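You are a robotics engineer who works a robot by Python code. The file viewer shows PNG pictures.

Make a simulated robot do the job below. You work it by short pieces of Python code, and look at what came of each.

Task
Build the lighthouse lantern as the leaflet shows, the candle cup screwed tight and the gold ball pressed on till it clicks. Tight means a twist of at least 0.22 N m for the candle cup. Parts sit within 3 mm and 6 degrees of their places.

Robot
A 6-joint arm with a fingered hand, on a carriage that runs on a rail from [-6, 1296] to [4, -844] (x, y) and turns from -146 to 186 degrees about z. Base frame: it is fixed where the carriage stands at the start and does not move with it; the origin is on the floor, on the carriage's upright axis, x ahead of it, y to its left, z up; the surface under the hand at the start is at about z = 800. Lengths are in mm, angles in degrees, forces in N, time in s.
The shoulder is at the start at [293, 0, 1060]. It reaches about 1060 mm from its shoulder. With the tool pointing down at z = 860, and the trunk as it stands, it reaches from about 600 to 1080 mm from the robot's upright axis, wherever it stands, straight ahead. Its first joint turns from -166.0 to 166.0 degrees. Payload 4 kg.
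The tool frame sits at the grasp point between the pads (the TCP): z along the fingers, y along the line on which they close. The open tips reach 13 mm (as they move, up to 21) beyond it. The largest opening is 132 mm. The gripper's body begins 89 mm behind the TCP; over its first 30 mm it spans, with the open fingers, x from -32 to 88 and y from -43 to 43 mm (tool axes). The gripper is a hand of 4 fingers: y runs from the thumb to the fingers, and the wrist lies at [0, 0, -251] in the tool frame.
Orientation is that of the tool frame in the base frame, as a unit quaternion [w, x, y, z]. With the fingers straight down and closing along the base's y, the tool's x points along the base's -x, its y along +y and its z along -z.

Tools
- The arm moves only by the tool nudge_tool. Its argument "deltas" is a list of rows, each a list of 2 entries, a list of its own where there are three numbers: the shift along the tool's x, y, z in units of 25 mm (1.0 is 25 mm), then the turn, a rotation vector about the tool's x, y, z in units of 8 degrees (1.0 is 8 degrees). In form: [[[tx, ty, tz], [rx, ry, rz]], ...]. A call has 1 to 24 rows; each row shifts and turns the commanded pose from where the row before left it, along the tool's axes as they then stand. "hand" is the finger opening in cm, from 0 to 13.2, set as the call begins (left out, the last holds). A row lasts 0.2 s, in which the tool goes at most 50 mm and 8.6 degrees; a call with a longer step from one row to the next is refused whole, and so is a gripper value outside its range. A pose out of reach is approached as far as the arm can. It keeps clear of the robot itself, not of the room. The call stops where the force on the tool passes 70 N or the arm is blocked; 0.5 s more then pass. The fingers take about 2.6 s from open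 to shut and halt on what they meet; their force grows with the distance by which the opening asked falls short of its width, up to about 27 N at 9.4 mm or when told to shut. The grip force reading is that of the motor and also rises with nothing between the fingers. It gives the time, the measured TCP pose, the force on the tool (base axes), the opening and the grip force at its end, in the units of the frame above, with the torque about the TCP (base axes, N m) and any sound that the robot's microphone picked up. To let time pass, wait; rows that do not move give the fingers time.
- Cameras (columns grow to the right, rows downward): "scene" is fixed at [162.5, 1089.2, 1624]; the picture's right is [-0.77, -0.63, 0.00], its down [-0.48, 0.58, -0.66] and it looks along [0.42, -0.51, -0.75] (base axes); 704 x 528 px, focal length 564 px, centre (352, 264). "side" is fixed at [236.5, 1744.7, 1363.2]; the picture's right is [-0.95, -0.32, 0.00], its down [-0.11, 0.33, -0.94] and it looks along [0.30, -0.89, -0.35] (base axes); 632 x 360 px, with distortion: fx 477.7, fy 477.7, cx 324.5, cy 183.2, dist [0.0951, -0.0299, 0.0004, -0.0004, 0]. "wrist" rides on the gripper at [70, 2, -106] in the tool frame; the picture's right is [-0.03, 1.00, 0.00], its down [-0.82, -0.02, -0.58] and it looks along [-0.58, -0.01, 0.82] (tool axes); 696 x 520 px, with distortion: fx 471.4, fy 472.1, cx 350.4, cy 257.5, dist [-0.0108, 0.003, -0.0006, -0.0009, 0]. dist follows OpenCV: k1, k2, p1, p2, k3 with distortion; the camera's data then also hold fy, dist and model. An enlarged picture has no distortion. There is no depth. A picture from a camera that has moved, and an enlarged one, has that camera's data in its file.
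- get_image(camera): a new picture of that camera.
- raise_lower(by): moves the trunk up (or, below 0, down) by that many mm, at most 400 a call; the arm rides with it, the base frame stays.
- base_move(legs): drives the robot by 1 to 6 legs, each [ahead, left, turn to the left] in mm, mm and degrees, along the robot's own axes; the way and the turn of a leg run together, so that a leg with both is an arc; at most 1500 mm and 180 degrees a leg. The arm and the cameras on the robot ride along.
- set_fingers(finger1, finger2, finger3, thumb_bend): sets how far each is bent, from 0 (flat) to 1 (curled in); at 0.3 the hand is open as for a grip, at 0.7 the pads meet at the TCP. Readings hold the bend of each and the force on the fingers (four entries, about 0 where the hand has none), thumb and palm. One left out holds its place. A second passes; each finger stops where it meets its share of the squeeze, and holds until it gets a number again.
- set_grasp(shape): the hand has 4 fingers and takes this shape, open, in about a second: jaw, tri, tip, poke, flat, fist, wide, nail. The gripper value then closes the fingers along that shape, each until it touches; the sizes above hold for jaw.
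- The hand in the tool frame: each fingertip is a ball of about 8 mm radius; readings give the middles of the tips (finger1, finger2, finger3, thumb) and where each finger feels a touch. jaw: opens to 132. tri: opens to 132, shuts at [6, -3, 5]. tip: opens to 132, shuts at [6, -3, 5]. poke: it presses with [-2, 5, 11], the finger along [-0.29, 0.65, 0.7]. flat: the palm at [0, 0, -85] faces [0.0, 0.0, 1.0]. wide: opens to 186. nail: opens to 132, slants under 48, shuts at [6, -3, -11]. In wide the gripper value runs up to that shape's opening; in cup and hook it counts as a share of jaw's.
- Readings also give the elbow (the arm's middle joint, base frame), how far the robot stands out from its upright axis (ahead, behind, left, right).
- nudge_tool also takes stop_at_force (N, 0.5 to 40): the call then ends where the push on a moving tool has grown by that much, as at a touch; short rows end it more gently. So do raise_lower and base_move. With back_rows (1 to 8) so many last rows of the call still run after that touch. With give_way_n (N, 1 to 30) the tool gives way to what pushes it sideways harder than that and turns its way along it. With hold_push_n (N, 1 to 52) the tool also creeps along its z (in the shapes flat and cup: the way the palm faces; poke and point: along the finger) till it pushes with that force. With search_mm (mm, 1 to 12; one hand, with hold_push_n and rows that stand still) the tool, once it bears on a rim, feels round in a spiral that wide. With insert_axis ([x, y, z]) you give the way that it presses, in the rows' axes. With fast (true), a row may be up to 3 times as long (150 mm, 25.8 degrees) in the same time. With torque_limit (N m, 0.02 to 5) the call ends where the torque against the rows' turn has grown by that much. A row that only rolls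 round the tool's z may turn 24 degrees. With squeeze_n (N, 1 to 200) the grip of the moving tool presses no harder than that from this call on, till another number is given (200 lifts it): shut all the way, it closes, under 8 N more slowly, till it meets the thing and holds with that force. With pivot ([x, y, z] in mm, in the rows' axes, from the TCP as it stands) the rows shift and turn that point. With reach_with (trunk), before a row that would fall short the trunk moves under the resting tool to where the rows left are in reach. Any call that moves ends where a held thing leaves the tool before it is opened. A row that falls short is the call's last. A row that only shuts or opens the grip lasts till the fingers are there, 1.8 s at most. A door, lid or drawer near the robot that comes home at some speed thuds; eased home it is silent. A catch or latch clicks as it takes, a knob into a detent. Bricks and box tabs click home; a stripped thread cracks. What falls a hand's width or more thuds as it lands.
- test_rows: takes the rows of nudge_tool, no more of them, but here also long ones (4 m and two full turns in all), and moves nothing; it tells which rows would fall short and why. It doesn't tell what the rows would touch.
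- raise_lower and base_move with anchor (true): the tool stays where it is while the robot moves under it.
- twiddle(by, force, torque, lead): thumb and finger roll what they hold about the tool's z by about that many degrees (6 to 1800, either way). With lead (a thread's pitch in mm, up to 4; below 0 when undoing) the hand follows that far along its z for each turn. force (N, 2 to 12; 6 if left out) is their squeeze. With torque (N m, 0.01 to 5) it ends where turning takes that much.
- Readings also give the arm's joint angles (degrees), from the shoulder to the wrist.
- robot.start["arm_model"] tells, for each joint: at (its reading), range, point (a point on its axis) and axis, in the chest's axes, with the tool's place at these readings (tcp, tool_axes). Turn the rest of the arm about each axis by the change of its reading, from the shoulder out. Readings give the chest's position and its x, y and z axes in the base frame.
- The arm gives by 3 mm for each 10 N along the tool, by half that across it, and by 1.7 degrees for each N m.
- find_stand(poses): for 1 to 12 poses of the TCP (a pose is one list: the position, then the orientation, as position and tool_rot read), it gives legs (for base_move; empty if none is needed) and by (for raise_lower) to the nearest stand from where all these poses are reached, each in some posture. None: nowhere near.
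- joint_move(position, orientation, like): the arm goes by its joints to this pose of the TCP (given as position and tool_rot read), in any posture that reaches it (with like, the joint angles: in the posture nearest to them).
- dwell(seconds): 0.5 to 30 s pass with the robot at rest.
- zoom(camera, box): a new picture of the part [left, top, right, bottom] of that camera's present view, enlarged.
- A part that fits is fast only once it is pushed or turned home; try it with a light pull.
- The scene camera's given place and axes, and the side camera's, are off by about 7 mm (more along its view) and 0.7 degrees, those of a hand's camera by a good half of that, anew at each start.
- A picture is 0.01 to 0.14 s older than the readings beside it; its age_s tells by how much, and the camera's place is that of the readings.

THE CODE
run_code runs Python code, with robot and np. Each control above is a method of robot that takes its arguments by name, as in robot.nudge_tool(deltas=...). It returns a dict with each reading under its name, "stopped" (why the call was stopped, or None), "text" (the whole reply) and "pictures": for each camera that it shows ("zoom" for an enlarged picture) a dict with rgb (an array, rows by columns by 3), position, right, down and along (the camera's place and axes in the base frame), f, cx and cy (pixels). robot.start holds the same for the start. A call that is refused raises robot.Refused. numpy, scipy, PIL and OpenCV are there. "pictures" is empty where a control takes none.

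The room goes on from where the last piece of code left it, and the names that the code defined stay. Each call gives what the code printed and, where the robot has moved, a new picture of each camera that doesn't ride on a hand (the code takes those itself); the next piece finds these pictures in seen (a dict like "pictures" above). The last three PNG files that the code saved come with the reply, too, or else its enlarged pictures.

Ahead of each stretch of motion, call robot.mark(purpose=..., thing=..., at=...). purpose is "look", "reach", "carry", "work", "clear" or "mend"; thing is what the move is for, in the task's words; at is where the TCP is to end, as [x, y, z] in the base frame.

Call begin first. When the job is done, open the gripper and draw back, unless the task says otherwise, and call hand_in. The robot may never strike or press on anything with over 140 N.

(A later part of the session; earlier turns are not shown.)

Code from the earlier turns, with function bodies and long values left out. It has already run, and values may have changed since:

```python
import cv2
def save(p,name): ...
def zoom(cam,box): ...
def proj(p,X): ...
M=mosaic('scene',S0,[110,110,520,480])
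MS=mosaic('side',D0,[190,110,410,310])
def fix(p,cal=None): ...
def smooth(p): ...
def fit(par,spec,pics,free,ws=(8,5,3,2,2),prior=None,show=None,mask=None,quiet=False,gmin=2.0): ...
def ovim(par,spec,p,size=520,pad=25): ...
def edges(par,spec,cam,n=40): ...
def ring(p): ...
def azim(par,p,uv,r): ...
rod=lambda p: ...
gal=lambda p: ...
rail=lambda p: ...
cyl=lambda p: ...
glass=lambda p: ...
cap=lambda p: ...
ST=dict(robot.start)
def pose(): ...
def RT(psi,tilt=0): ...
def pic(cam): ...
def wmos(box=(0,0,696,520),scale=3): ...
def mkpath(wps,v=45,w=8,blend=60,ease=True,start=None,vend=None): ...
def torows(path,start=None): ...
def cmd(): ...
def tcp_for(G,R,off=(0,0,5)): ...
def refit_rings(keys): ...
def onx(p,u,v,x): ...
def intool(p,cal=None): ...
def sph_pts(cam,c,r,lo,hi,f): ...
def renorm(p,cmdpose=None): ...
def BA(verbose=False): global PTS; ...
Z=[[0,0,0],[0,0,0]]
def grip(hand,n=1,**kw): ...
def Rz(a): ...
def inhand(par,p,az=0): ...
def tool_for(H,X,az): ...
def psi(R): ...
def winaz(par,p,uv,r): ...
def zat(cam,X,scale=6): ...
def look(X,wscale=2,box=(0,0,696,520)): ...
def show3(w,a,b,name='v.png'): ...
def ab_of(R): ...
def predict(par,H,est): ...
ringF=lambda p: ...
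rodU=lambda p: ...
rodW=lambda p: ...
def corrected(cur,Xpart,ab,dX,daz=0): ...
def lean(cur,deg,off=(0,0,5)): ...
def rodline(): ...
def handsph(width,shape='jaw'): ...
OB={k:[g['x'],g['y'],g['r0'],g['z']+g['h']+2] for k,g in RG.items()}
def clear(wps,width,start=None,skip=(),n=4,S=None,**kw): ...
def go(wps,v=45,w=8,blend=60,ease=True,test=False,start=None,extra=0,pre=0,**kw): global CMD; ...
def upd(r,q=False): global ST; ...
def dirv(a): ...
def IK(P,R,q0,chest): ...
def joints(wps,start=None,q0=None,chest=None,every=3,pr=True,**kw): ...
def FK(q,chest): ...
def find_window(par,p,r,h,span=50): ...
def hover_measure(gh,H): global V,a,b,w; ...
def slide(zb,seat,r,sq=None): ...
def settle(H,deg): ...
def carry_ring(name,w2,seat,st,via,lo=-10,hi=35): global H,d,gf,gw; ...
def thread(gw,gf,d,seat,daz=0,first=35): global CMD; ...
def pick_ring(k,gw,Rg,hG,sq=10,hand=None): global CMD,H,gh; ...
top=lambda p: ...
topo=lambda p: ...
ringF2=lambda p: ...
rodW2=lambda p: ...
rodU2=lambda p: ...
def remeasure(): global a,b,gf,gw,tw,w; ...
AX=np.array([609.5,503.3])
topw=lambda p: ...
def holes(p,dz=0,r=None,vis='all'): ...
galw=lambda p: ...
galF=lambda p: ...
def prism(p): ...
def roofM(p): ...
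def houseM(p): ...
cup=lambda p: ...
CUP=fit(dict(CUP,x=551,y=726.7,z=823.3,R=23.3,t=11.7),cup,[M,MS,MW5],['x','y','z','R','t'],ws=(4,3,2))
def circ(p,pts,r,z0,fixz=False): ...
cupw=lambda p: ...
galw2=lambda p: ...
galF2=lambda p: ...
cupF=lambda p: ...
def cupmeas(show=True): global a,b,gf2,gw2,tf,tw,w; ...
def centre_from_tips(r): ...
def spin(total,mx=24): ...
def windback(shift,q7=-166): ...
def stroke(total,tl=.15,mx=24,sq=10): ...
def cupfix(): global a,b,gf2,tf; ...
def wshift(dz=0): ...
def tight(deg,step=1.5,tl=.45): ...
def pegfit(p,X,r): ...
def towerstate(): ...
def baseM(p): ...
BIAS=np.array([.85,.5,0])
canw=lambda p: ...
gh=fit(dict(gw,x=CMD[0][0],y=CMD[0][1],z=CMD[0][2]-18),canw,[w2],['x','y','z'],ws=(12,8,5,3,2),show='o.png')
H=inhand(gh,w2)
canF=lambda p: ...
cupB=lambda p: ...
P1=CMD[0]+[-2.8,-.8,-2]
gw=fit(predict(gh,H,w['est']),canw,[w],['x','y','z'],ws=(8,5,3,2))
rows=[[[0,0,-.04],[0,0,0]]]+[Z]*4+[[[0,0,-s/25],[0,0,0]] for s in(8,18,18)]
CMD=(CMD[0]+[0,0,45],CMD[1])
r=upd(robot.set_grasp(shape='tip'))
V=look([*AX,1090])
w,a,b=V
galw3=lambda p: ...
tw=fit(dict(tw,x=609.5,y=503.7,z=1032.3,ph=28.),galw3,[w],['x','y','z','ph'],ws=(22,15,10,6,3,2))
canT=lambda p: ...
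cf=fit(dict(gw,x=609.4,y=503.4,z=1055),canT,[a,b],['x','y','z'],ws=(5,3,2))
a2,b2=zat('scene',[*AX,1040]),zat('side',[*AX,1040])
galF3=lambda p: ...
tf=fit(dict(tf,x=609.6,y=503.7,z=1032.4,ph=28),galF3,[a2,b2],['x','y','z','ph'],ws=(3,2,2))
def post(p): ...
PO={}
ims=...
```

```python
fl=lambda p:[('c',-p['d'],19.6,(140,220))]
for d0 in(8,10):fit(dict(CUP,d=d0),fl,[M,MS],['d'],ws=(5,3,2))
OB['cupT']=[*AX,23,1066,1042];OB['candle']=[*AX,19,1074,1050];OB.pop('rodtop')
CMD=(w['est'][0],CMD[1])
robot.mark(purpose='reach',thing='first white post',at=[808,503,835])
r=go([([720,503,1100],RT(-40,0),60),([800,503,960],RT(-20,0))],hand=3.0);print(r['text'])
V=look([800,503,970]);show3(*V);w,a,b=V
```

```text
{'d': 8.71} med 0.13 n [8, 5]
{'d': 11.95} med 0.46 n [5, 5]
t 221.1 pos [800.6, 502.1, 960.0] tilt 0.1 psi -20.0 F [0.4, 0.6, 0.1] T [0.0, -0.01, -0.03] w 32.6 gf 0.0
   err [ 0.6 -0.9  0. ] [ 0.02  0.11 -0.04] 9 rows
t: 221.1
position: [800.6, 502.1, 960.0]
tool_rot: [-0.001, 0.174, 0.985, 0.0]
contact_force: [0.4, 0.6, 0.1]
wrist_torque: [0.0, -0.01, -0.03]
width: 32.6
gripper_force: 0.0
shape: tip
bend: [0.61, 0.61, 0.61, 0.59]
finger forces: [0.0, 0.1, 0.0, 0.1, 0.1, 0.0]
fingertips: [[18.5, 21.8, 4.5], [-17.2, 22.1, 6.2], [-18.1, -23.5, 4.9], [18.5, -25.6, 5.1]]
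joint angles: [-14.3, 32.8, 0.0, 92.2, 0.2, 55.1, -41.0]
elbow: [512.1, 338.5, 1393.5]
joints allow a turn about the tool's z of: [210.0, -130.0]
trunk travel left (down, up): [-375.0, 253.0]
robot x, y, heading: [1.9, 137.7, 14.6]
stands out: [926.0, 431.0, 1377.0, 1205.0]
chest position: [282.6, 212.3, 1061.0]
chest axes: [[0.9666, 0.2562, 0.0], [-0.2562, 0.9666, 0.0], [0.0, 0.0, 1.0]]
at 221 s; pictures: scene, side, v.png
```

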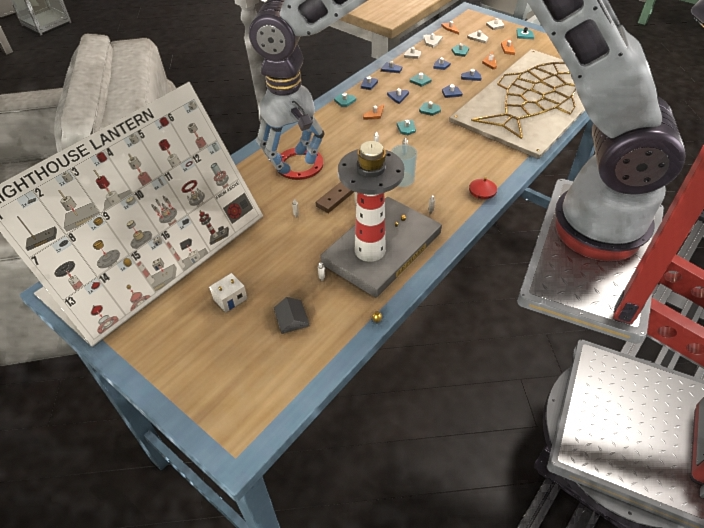

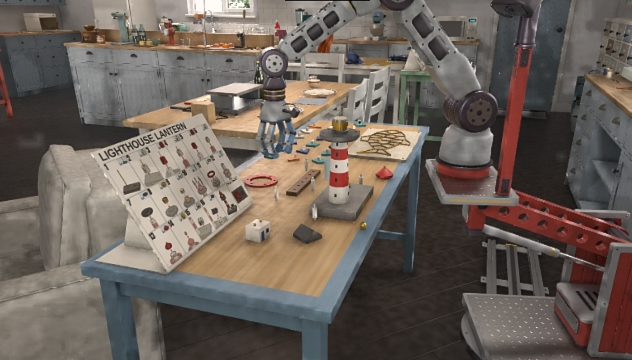

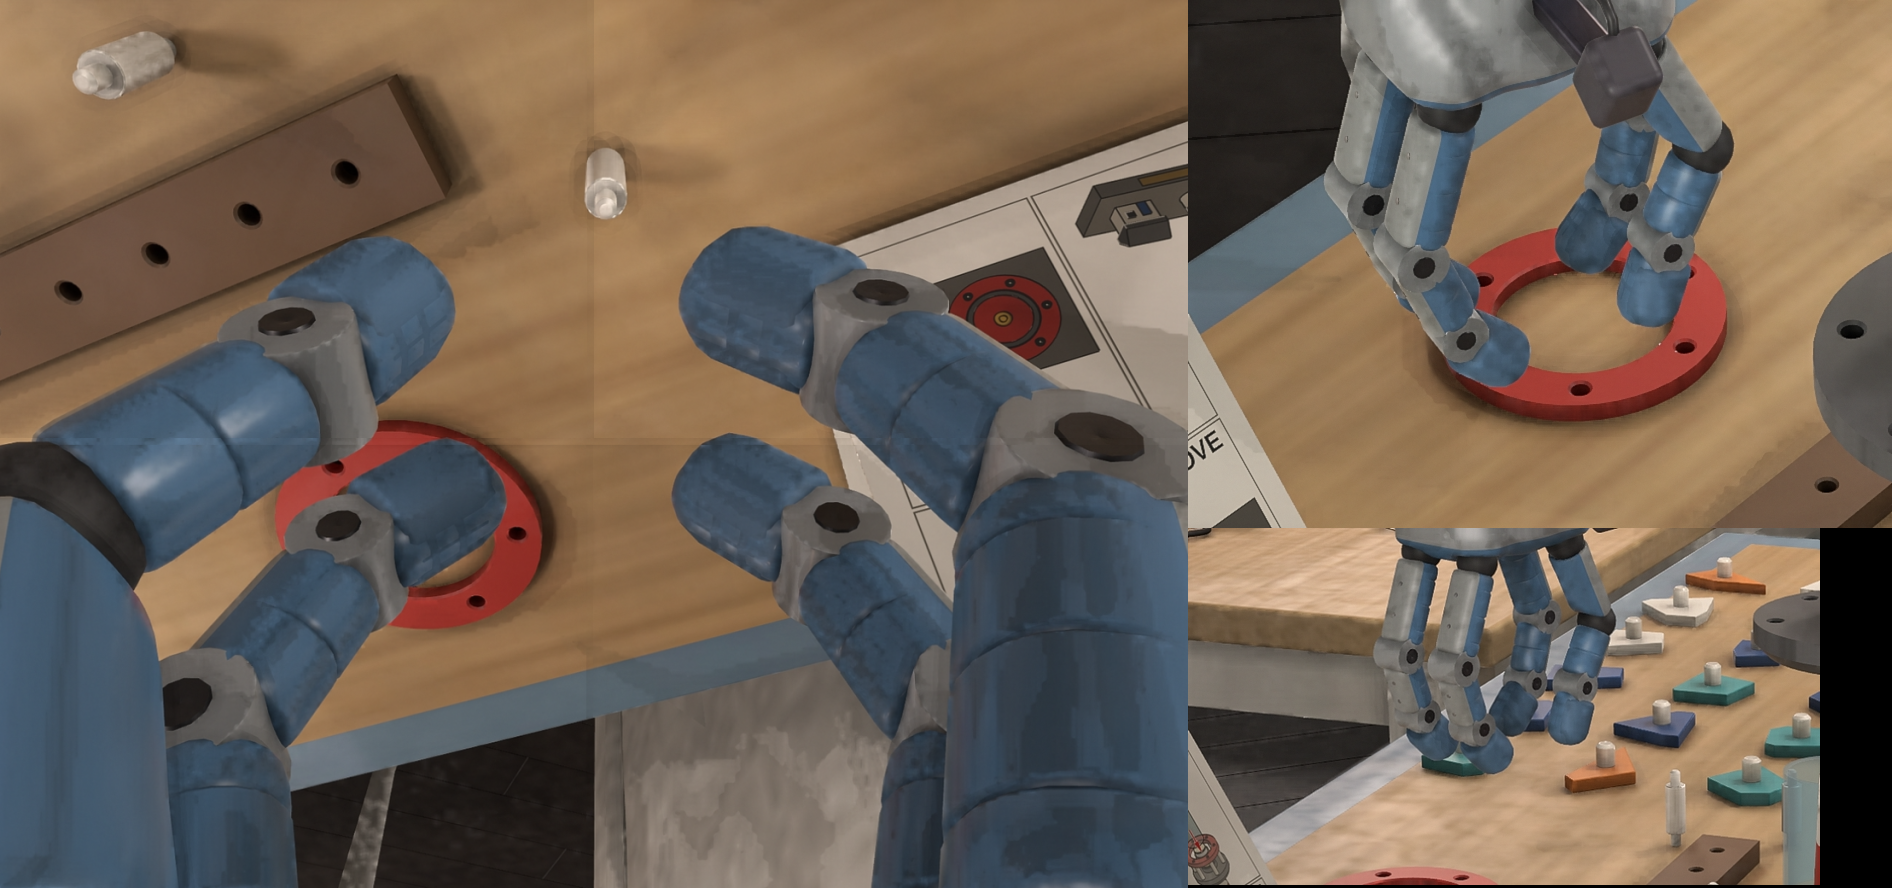

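```python
PIN=np.array([17.3,-0.5,5.])
PD=dict(rp=3.0,R=6.03,h0=9.4,h1=39.5,h2=47.6)
def postw(p):return [('s',p['h0']+1,p['R'],p['h1']-1,p['R']),('c',p['h0'],p['R'],(-70,70)),('c',p['h1']-.3,p['R']-.1,(100,140)),('c',p['h1']-.3,p['R']-.1,(220,260))]
CMD=(w['est'][0],CMD[1]);X=np.r_[PO['p4']['x'],PO['p4']['y'],801]
Rg=RT(25,0);Pg=tcp_for(X+[0,0,31],Rg,PIN)
wps=[(Pg+[0,0,70],Rg,25),(Pg+[0,0,32],Rg)]
clear(wps,26,n=3);print(go(wps,test=True))
r=go(wps,hand=2.6,v=25);print(r['fingertips'])
def wzoom(X,scale=4):
    p=renorm(pic('wrist'),CMD);u,v=proj(fix(p),X);w_,h_=348/scale,260/scale;u=np.clip(u,w_,696-w_);v=np.clip(v,h_,520-h_)
    z=zoom('wrist',[u-w_,v-h_,u+w_,v+h_]);q=dict(p);q.pop('fy',None);q.pop('_s',None);q.update(rgb=z['rgb'],f=z['f'],cx=z['cx'],cy=z['cy'],wk=1.5);return q
z=wzoom(X+[0,0,25]);save(z,'w.png')
gw=fit(dict(PD,x=X[0],y=X[1],z=801),postw,[z],['x','y'],ws=(20,12,8,5,3,2),show='o.png');print(z['est'][0])
```

```text
clear p4 (12.0, [824.0, 511.0, 869.0], [18.0, -21.0, 5.0])
  clear gal (52.9, [810.0, 506.0, 939.0], [75.0, 2.0, -112.0])
  clear table (53.5, [824.0, 511.0, 869.0], [18.0, 21.0, 5.0])
8 rows: every row is in reach
t 223.4 pos [821.7, 509.1, 866.9] tilt 0.3 psi 25.0 F [-0.8, 0.4, -0.6] T [-0.02, -0.01, 0.02] w 25.5 gf 0.0
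   err [-2.09 -2.15 -2.1 ] [ 0.06  0.25 -0.04] 9 rows
[[17.7, 20.0, 4.9], [-18.3, 20.5, 5.6], [-18.6, -21.3, 4.6], [17.9, -21.0, 4.3]]
{'x': 808.68, 'y': 504.09} med 0.39 n [48]
[823.04 509.82 867.48]
at 223 s; pictures: scene, side, w.png, o.png
```

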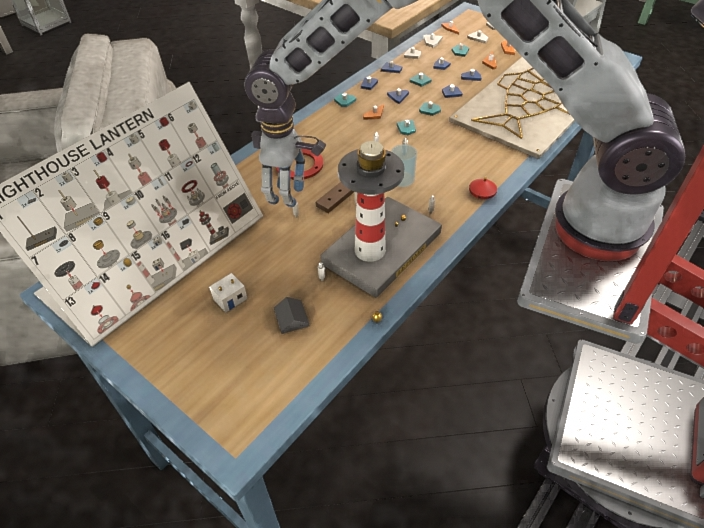

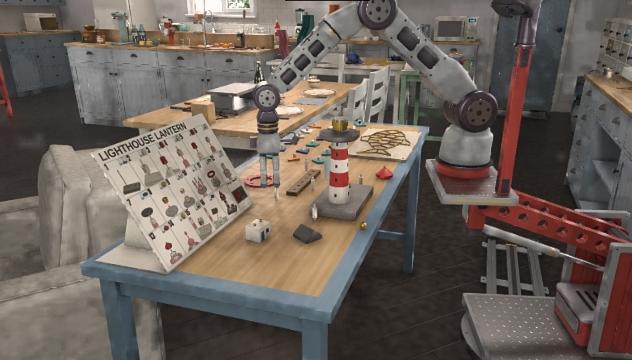

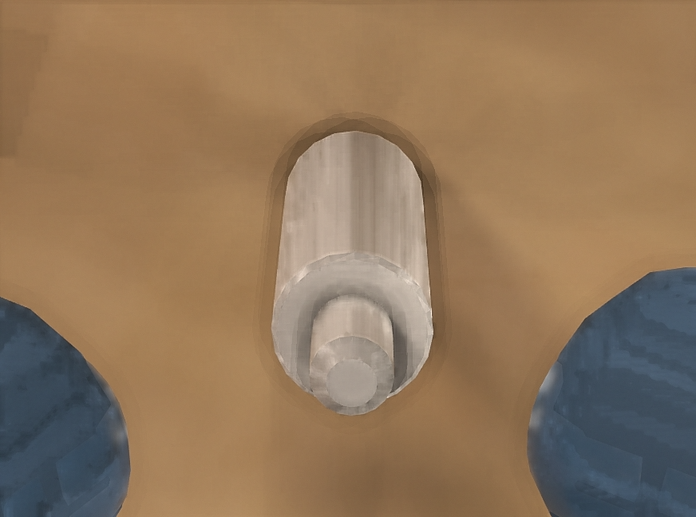

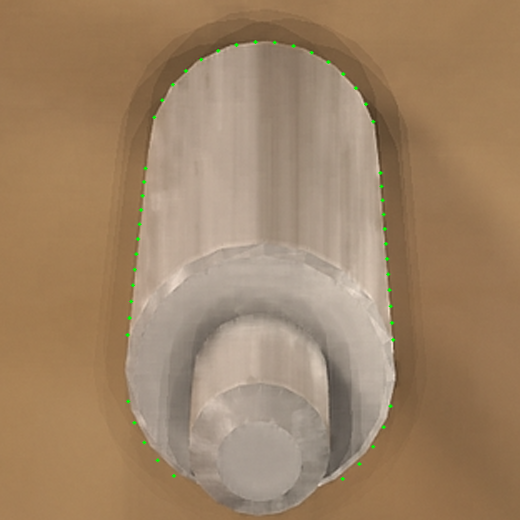

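```python
def postw(p):return [('s',p['h0']+1,p['R'],p['h1c']-1,p['R']),('c',p['h0'],p['R'],(-70,70)),('c',p['h1c'],p['R'],(95,135)),('c',p['h1c'],p['R'],(225,265)),('c',p['h2c'],p['rp'],(130,230)),('c',p['h2'],p['rt'],'all')]
gw=fit(dict(gw,h1c=38.6,h2c=46.2,rt=1.75),postw,[z],['x','y','z','h1c','h2c','rt','R'],ws=(8,5,3,2),prior={'z':.5,'R':.03},show='o.png')
PD={k:gw[k] for k in('rp','R','h0','h1','h2','h1c','h2c','rt')}
def intoolX(X,p):return p['est'][1].T@(np.array(X)-p['est'][0])
CMD=(z['est'][0],CMD[1]);Pg=tcp_for([gw['x'],gw['y'],gw['z']+31],Rg,PIN)
r=go([(Pg,Rg)],v=12)
z=wzoom([gw['x'],gw['y'],gw['z']+25]);save(z,'w.png')
g2=fit(gw,postw,[z],['x','y','z'],ws=(20,12,8,5,3,2),show='o2.png');print(intoolX([g2['x'],g2['y'],g2['z']+31],z))
```

```text
{'x': 808.26, 'y': 503.92, 'z': 802.22, 'h1c': 38.21, 'h2c': 46.34, 'rt': 1.78, 'R': 5.93} med 0.15 n [102]
t 224.6 pos [823.5, 512.2, 839.1] tilt 0.3 psi 25.0 F [-0.7, -0.3, 0.6] T [0.02, 0.03, -0.02] w 25.5 gf 0.0
   err [-0.23  0.51  0.88] [ 0.06  0.25 -0.04] 5 rows
{'x': 808.34, 'y': 503.24, 'z': 801.45} med 0.16 n [101]
[17.51 -1.85  5.73]
at 225 s; pictures: scene, side, o.png, w.png, o2.png
```

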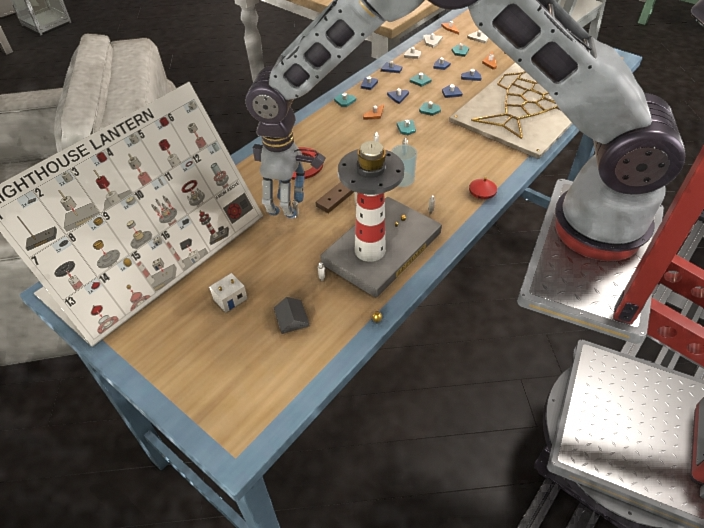

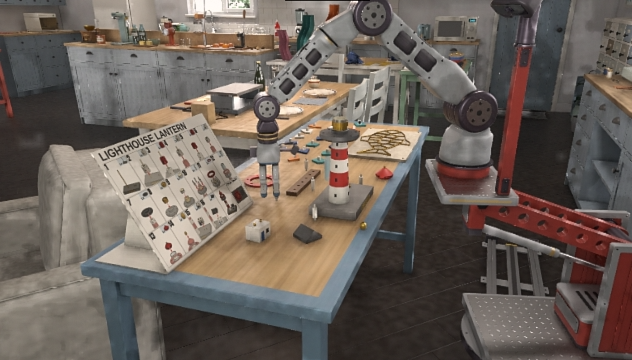

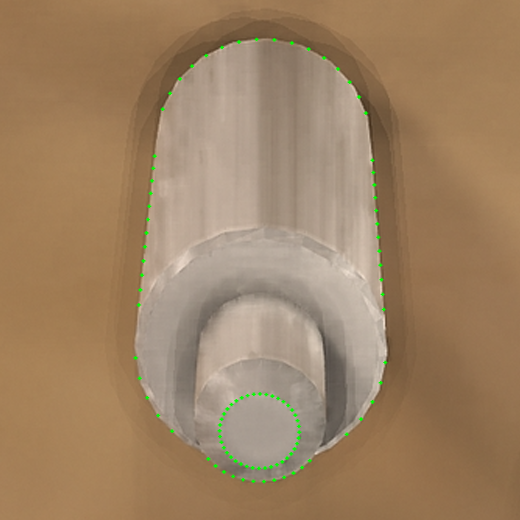

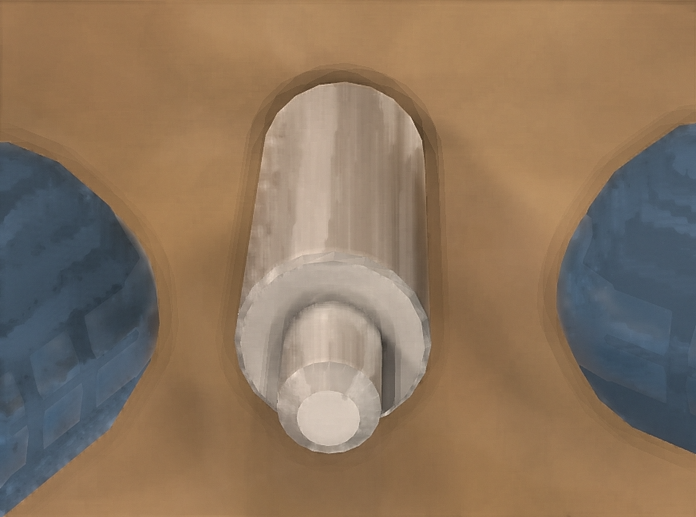

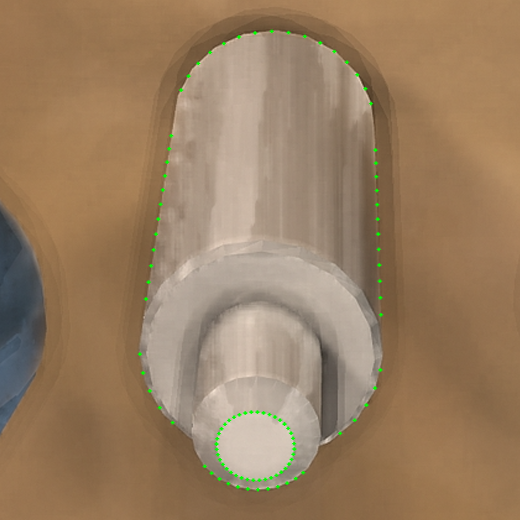

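```python
import inspect
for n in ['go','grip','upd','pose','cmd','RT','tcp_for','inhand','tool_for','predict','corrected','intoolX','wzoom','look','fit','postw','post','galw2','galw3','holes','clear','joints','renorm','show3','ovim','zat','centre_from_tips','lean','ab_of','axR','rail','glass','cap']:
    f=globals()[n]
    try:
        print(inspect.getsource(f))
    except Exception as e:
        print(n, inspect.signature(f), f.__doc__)
print(PTS,PO,PD,PIN,BIAS,AX,OB,CMD)
```

```text
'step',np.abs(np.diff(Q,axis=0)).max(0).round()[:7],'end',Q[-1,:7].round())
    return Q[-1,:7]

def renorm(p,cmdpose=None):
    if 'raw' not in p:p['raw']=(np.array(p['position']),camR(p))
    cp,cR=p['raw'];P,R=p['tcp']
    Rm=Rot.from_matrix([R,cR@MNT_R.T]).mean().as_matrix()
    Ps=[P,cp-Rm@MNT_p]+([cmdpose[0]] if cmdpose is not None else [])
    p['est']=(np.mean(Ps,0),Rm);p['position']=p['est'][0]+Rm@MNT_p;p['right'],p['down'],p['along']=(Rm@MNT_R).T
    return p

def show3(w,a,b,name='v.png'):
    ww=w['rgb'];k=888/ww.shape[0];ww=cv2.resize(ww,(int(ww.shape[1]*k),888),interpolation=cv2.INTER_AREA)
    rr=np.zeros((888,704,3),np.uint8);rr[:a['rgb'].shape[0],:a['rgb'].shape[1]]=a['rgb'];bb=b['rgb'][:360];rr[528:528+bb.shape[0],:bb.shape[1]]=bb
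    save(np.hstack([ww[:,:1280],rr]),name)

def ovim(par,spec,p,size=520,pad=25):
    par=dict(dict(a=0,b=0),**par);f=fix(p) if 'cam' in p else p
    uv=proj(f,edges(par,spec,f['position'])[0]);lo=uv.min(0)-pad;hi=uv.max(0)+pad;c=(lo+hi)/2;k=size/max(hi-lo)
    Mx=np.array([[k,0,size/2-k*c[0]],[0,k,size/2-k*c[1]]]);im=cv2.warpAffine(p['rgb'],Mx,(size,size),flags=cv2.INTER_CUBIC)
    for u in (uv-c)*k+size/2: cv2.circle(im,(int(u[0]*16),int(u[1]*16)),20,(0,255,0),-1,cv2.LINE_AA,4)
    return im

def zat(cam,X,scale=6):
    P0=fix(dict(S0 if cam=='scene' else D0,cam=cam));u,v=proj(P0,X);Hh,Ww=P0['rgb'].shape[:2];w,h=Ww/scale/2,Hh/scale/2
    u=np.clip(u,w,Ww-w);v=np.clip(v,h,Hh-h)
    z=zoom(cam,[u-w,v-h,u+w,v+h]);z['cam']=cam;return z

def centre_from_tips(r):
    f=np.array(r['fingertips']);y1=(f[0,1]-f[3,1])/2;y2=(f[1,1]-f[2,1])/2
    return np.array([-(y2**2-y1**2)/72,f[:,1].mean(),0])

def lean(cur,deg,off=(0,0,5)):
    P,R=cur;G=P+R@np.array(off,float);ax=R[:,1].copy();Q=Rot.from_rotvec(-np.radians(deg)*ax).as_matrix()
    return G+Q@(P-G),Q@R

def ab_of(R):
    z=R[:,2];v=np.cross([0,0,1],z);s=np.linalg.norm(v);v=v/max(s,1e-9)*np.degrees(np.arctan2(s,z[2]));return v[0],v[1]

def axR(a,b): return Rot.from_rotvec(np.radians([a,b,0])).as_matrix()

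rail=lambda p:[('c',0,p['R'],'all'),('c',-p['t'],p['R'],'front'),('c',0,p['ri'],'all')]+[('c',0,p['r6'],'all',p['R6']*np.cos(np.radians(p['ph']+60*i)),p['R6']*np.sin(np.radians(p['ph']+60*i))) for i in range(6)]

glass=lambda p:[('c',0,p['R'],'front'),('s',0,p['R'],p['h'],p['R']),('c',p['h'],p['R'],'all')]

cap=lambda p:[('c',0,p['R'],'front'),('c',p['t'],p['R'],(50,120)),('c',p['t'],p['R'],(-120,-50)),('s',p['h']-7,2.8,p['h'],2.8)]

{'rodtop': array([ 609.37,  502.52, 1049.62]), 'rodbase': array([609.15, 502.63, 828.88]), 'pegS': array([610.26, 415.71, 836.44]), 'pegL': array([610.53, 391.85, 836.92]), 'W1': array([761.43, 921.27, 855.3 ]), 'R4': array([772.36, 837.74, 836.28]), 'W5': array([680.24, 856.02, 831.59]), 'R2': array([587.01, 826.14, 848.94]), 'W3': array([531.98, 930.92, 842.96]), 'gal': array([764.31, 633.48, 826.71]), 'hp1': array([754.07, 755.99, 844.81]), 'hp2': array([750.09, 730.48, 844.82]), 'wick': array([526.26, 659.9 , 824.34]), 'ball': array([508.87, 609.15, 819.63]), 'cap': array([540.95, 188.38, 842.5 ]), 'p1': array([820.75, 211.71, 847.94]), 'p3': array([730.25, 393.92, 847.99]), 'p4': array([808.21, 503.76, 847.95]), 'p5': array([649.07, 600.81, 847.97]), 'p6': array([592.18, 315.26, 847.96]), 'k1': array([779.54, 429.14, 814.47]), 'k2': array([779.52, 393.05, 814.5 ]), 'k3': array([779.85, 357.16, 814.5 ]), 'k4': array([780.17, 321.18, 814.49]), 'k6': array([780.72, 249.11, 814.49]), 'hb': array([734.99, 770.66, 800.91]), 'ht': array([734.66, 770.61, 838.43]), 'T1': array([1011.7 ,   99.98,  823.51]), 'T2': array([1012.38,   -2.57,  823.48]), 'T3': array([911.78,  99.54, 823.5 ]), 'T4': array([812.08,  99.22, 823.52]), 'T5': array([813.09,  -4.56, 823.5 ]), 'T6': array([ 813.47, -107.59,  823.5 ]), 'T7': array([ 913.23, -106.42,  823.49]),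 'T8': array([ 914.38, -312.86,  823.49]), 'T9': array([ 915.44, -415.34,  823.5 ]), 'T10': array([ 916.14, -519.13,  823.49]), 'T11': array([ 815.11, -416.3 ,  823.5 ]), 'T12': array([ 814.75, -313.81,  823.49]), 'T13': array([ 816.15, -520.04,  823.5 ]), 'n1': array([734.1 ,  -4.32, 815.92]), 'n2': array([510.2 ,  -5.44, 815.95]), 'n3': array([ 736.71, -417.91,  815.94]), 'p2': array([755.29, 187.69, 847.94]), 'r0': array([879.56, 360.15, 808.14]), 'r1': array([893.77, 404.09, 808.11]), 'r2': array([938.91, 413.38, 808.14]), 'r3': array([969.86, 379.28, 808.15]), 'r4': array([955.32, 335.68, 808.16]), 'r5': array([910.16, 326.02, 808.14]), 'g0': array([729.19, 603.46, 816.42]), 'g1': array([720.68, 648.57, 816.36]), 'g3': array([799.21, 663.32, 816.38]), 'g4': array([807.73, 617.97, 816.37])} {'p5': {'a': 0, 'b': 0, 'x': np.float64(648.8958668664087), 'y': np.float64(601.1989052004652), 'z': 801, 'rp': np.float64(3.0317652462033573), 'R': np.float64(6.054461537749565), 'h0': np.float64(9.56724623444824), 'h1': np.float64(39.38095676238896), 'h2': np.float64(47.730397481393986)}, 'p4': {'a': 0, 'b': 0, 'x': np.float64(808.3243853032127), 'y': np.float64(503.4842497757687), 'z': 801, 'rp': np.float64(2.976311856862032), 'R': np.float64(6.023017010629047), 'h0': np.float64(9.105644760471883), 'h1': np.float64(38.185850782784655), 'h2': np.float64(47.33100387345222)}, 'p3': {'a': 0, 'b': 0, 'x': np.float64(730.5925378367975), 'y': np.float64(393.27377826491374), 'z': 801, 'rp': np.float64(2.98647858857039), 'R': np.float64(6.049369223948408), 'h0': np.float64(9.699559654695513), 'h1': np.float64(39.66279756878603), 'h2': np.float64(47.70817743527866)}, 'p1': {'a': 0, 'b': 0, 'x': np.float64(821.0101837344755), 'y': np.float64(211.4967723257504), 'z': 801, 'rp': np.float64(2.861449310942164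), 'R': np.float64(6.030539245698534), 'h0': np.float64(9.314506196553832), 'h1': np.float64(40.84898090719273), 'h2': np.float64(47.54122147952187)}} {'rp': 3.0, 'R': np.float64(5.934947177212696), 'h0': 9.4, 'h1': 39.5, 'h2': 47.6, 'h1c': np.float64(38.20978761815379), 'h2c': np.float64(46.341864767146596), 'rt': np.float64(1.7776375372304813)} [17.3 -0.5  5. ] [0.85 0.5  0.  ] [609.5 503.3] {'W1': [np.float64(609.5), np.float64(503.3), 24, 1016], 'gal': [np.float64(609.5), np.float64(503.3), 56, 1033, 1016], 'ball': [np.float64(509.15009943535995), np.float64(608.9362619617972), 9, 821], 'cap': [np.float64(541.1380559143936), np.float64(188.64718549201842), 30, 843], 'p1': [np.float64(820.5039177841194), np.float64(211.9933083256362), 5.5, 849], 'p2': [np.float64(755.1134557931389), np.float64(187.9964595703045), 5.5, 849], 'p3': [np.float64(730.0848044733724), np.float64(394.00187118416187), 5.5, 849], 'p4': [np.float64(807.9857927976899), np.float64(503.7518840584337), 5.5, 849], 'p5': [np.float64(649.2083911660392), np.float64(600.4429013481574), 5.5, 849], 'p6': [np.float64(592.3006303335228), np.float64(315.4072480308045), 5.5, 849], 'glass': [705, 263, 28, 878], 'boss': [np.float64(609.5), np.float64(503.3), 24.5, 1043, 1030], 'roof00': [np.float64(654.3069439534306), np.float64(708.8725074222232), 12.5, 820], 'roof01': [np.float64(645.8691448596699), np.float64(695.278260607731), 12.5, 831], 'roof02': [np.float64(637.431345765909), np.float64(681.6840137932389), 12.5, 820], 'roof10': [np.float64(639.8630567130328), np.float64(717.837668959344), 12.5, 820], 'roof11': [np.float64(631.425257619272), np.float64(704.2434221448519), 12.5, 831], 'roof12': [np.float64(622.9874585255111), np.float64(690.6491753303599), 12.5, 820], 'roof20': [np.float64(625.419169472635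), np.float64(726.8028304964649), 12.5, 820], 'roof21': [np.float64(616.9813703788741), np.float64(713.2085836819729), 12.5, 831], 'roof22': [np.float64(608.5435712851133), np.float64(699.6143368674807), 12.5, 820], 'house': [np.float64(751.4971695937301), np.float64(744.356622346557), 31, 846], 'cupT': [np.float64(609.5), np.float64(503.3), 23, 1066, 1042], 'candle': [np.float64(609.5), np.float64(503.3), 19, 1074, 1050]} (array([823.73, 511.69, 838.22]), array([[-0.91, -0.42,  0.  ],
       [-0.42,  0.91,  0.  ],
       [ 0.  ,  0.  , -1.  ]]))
at 225 s; pictures: none, as the robot has not moved
```

```python
w,a,b=look(np.array([808,503,830]))
show3(w,a,b)
print(intoolX([g2['x'],g2['y'],g2['z']+31],w), ST['fingertips'], ST['width'])
z=wzoom([808.3,503.4,830]);g2=fit(g2,postw,[z],['x','y','z'],ws=(8,5,3,2));print(intoolX([g2['x'],g2['y'],g2['z']+31],z))
save(np.hstack([z['rgb'],ovim(g2,postw,z)]),'o.png')
```

```text
[17.51 -1.85  5.73] [[17.7, 20.0, 4.9], [-18.3, 20.5, 5.6], [-18.6, -21.3, 4.6], [17.9, -21.0, 4.3]] 25.5
{'x': 808.35, 'y': 503.25, 'z': 801.44} med 0.17 n [100]
[17.5  -1.86  5.74]
Traceback (most recent call last):
  File "code89", line 5, in <module>
    save(np.hstack([z['rgb'],ovim(g2,postw,z)]),'o.png')
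         ~~~~~~~~~^^^^^^^^^^^^^^^^^^^^^^^^^^^^^
ValueError: all the input array dimensions except for the concatenation axis must match exactly, but along dimension 0, the array at index 0 has size 517 and the array at index 1 has size 520
at 225 s; pictures: v.png
```

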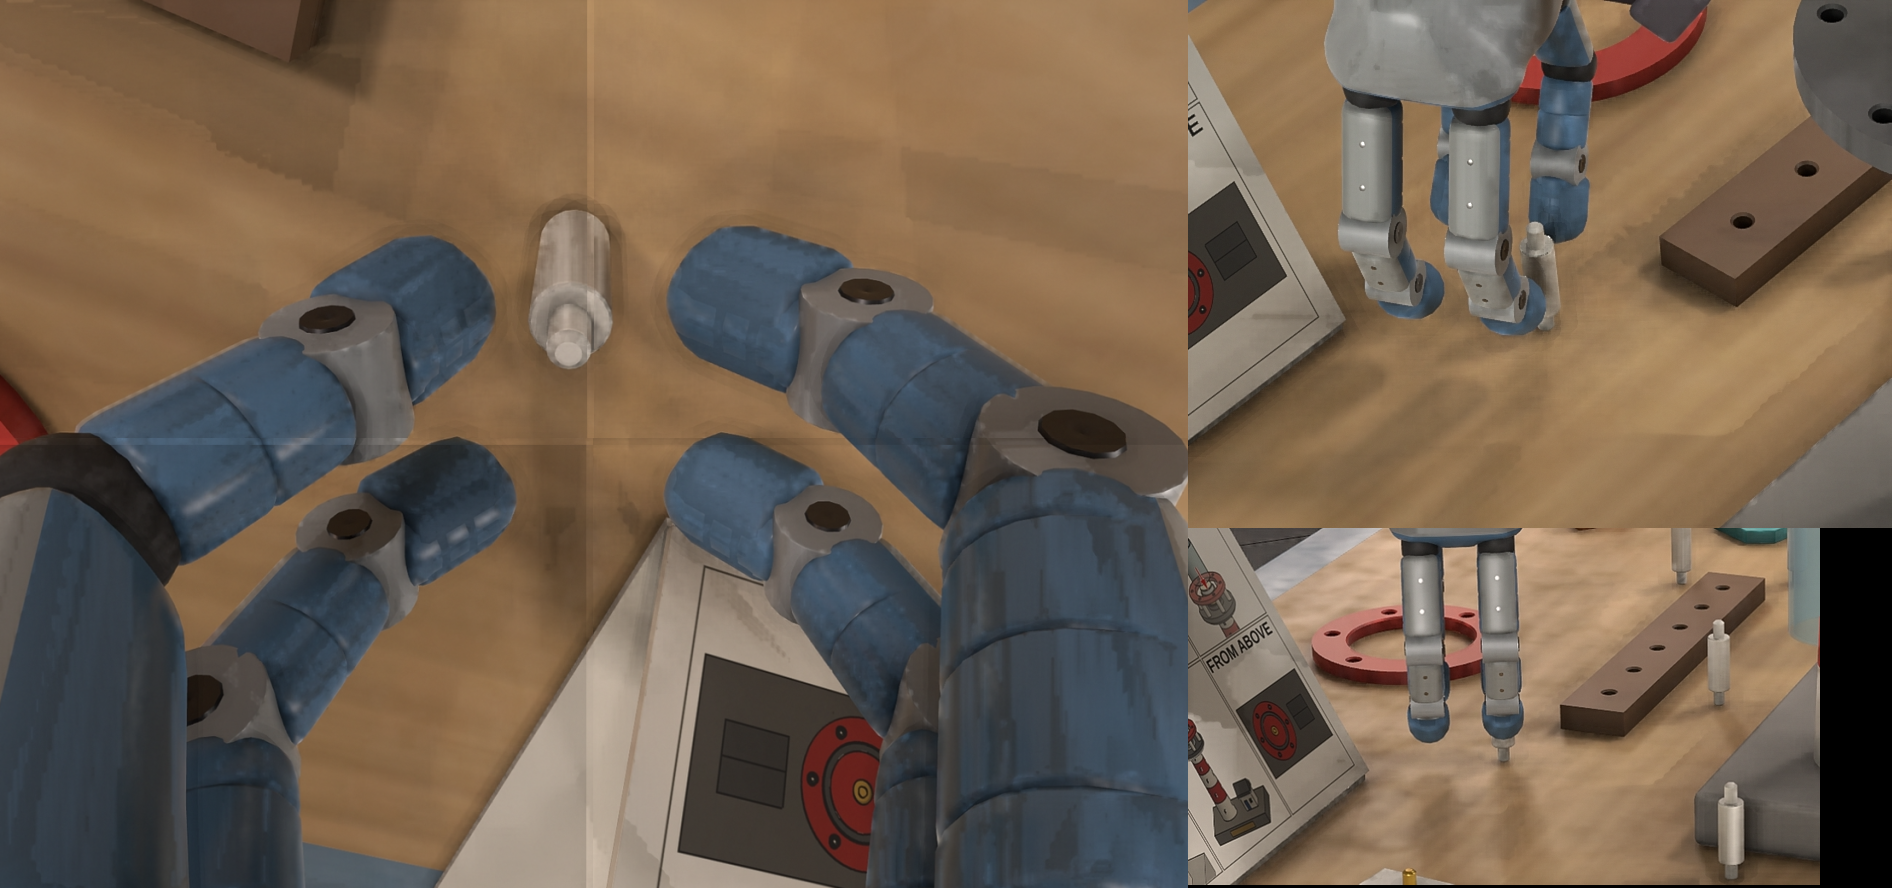

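```python
P,R=CMD
go([(P+R@np.array([0.1,-1.3,0]),R)],v=10)
r=grip(0,squeeze_n=6)
z=wzoom([808.3,503.4,830]);g3=fit(g2,postw,[z],['x','y','z','a','b'],ws=(8,5,3,2));print(intoolX([g3['x'],g3['y'],g3['z']],z))
def hs(*ims,h=520):return np.hstack([cv2.resize(i,(int(i.shape[1]*h/i.shape[0]),h),interpolation=cv2.INTER_CUBIC) for i in ims])
save(hs(z['rgb'],ovim(g3,postw,z),zat('scene',[808,503,830])['rgb']),'o.png')
```

```text
t 224.9 pos [823.5, 512.1, 839.4] tilt 0.3 psi 25.0 F [-0.3, 0.0, -0.9] T [-0.01, -0.05, 0.0] w 25.5 gf 0.1
   err [-0.69  1.63  1.18] [ 0.06  0.25 -0.04] 1 rows
t 226.2 pos [823.6, 512.2, 839.6] tilt 0.3 psi 25.0 F [-0.2, 0.3, 0.3] T [0.0, 0.02, -0.02] w 4.6 gf 6.0
    ['mean force: [-0.03, 0.21, 0.18]']
    [1.3, 0.0, 0.1, 0.0, 1.1, 0.0] [[18.2, 12.2, 6.1], [-17.6, 7.4, 6.1], [-17.9, -6.5, 6.0], [17.7, -14.1, 4.9]]
{'x': 808.53, 'y': 502.9, 'z': 800.95, 'a': -0.6, 'b': 0.14} med 0.13 n [97]
[17.41 -1.85 37.57]
at 226 s; pictures: scene, side, o.png
```

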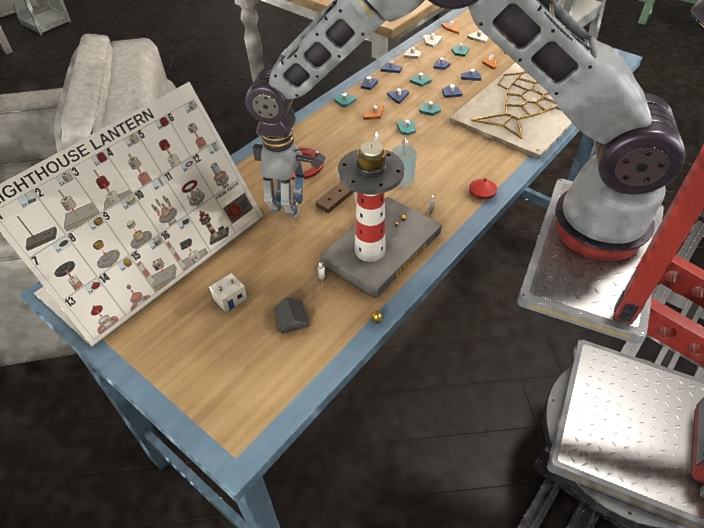

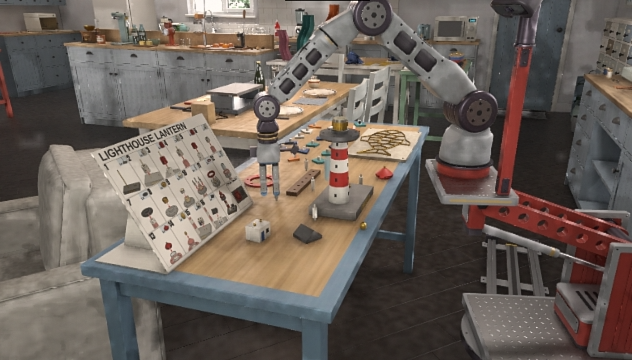

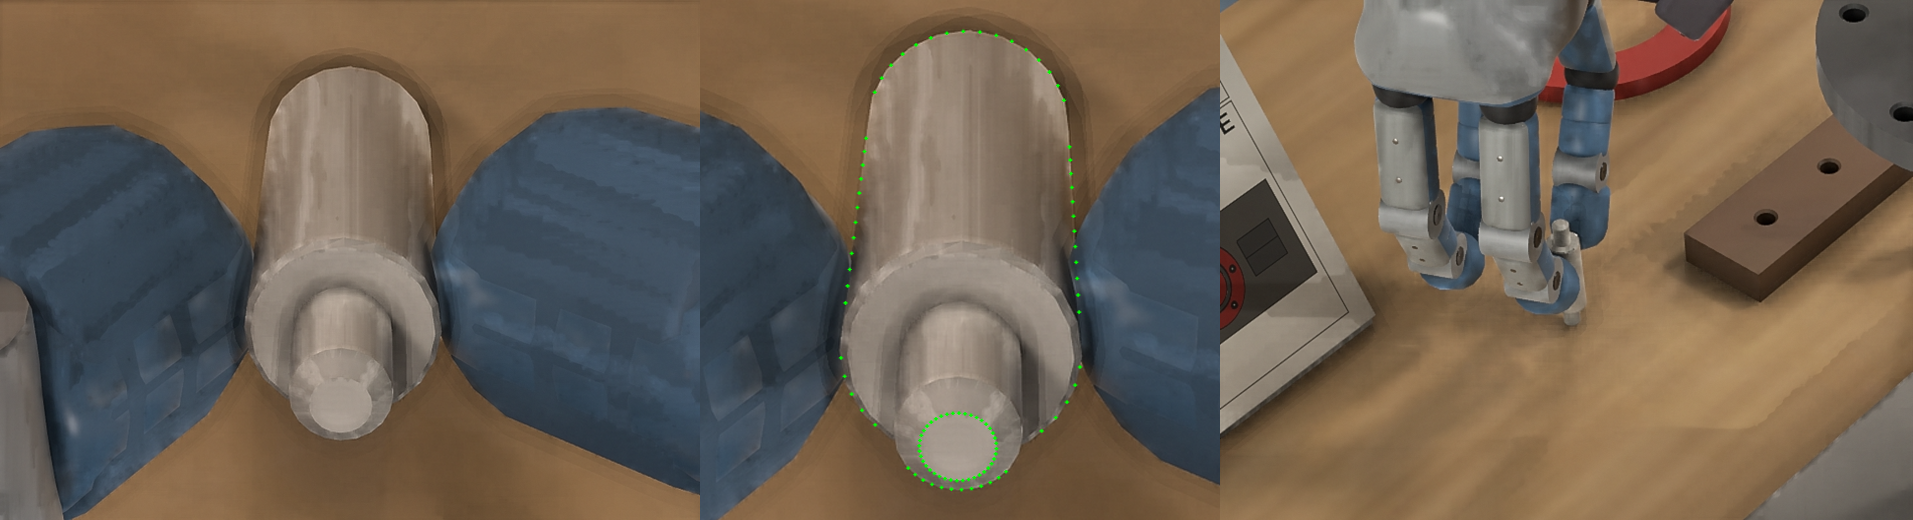

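```python
GC=np.array([609.6,503.7,1032.3]);GPH=28.0
def holeX(az,dz=0):return GC+46*dirv(az)+np.array([0,0,dz])
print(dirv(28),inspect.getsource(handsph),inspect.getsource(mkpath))
H=inhand(g3,z)
def postS(H,width=12):
    pts=[np.r_[H[0]+H[1]@np.array([0,0,h]),r_] for h,r_ in[(3,3),(14,6),(24,6),(34,6),(44,3)]]
    return np.vstack([handsph(width),pts])
OB.pop('p4',None)
X0=np.array([g3['x'],g3['y'],g3['z']]);T=holeX(28)
wps=[tool_for(H,X0+[0,0,35],0),tool_for(H,[712,517,1068],3),tool_for(H,T+[0,0,36],3),tool_for(H,T+[0,0,5],3)]
clear(wps,12,S=postS(H),n=5);joints(wps);print(go(wps,test=True))
```

```text
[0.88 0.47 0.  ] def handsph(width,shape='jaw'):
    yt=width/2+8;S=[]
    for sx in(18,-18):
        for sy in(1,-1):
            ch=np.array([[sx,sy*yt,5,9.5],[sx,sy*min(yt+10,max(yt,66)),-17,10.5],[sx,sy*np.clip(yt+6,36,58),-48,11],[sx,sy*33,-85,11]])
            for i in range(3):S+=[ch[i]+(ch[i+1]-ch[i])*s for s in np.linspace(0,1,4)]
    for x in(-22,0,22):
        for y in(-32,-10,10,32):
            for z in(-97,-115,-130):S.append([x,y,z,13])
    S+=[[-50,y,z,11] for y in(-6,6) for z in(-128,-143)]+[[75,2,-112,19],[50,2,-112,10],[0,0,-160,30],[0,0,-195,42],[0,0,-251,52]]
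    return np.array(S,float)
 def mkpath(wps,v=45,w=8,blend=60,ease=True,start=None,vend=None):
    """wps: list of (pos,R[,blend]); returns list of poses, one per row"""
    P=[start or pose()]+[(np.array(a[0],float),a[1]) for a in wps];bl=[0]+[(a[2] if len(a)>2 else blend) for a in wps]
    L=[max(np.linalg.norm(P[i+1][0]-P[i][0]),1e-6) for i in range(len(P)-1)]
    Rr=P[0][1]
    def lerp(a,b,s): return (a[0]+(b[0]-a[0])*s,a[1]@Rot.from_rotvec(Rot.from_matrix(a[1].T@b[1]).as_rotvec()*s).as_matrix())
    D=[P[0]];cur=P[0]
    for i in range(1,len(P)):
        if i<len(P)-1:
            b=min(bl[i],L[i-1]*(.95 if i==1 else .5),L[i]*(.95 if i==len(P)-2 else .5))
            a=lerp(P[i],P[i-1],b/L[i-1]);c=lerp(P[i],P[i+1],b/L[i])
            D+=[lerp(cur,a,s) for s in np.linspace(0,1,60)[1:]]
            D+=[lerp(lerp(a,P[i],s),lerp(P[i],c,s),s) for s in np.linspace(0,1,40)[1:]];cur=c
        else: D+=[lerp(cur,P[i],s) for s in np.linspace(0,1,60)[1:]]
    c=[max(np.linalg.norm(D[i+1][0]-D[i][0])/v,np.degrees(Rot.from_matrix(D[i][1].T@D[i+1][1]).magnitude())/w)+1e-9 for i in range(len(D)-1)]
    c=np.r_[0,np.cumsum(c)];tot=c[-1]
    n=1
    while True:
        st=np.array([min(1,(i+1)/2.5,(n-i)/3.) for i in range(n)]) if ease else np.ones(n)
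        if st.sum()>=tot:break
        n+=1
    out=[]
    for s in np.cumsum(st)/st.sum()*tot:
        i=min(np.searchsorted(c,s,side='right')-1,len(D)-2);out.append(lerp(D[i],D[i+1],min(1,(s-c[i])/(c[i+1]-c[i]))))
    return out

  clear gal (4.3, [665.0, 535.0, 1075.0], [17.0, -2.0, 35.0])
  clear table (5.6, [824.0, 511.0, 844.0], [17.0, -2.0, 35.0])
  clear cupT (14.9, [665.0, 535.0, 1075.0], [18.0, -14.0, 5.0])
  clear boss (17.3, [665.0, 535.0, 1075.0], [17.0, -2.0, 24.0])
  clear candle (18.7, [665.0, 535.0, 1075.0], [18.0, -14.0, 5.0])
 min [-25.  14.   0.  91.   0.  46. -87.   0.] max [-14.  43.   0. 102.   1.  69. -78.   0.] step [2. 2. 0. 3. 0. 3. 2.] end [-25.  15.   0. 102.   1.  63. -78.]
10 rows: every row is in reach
at 226 s; pictures: scene, side
```

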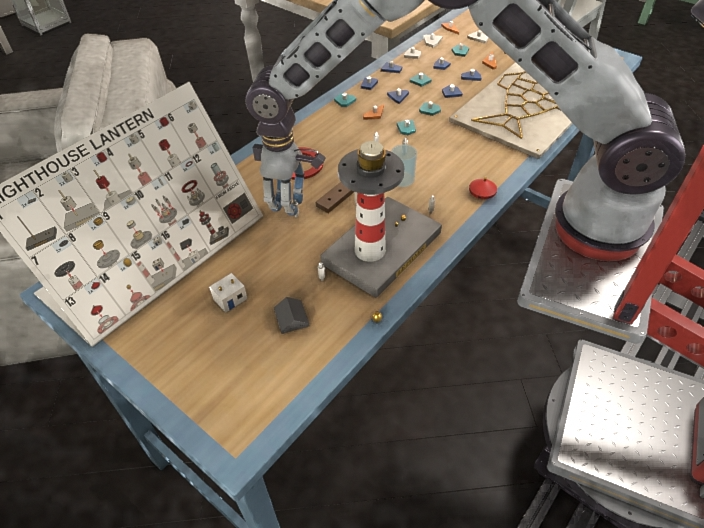

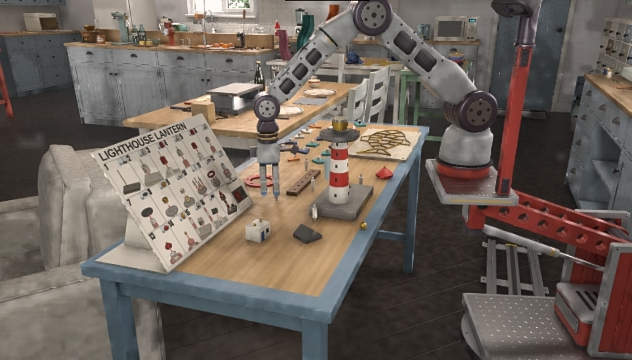

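```python
wps[-1]=tool_for(H,T+[0,0,6],3)
robot.mark(purpose='carry',thing='first white post',at=tool_for(H,T+[0,0,-9.4],3)[0].round().tolist())
r=go(wps,v=38,hand=0,squeeze_n=10);print(r['finger forces'])
w,a,b=look(T+[0,0,15]);show3(w,a,b)
```

```text
t 229.2 pos [664.1, 533.6, 1077.1] tilt 0.8 psi 28.0 F [-0.2, 0.4, -0.1] T [0.02, 0.01, 0.01] w 5.9 gf 10.0
   err [-0.72 -1.03  1.15] [ 0.14 -0.05  0.12] 12 rows
[9.2, 0.0, 0.0, 0.1, 9.2, 0.0]
at 229 s; pictures: scene, side, v.png
```

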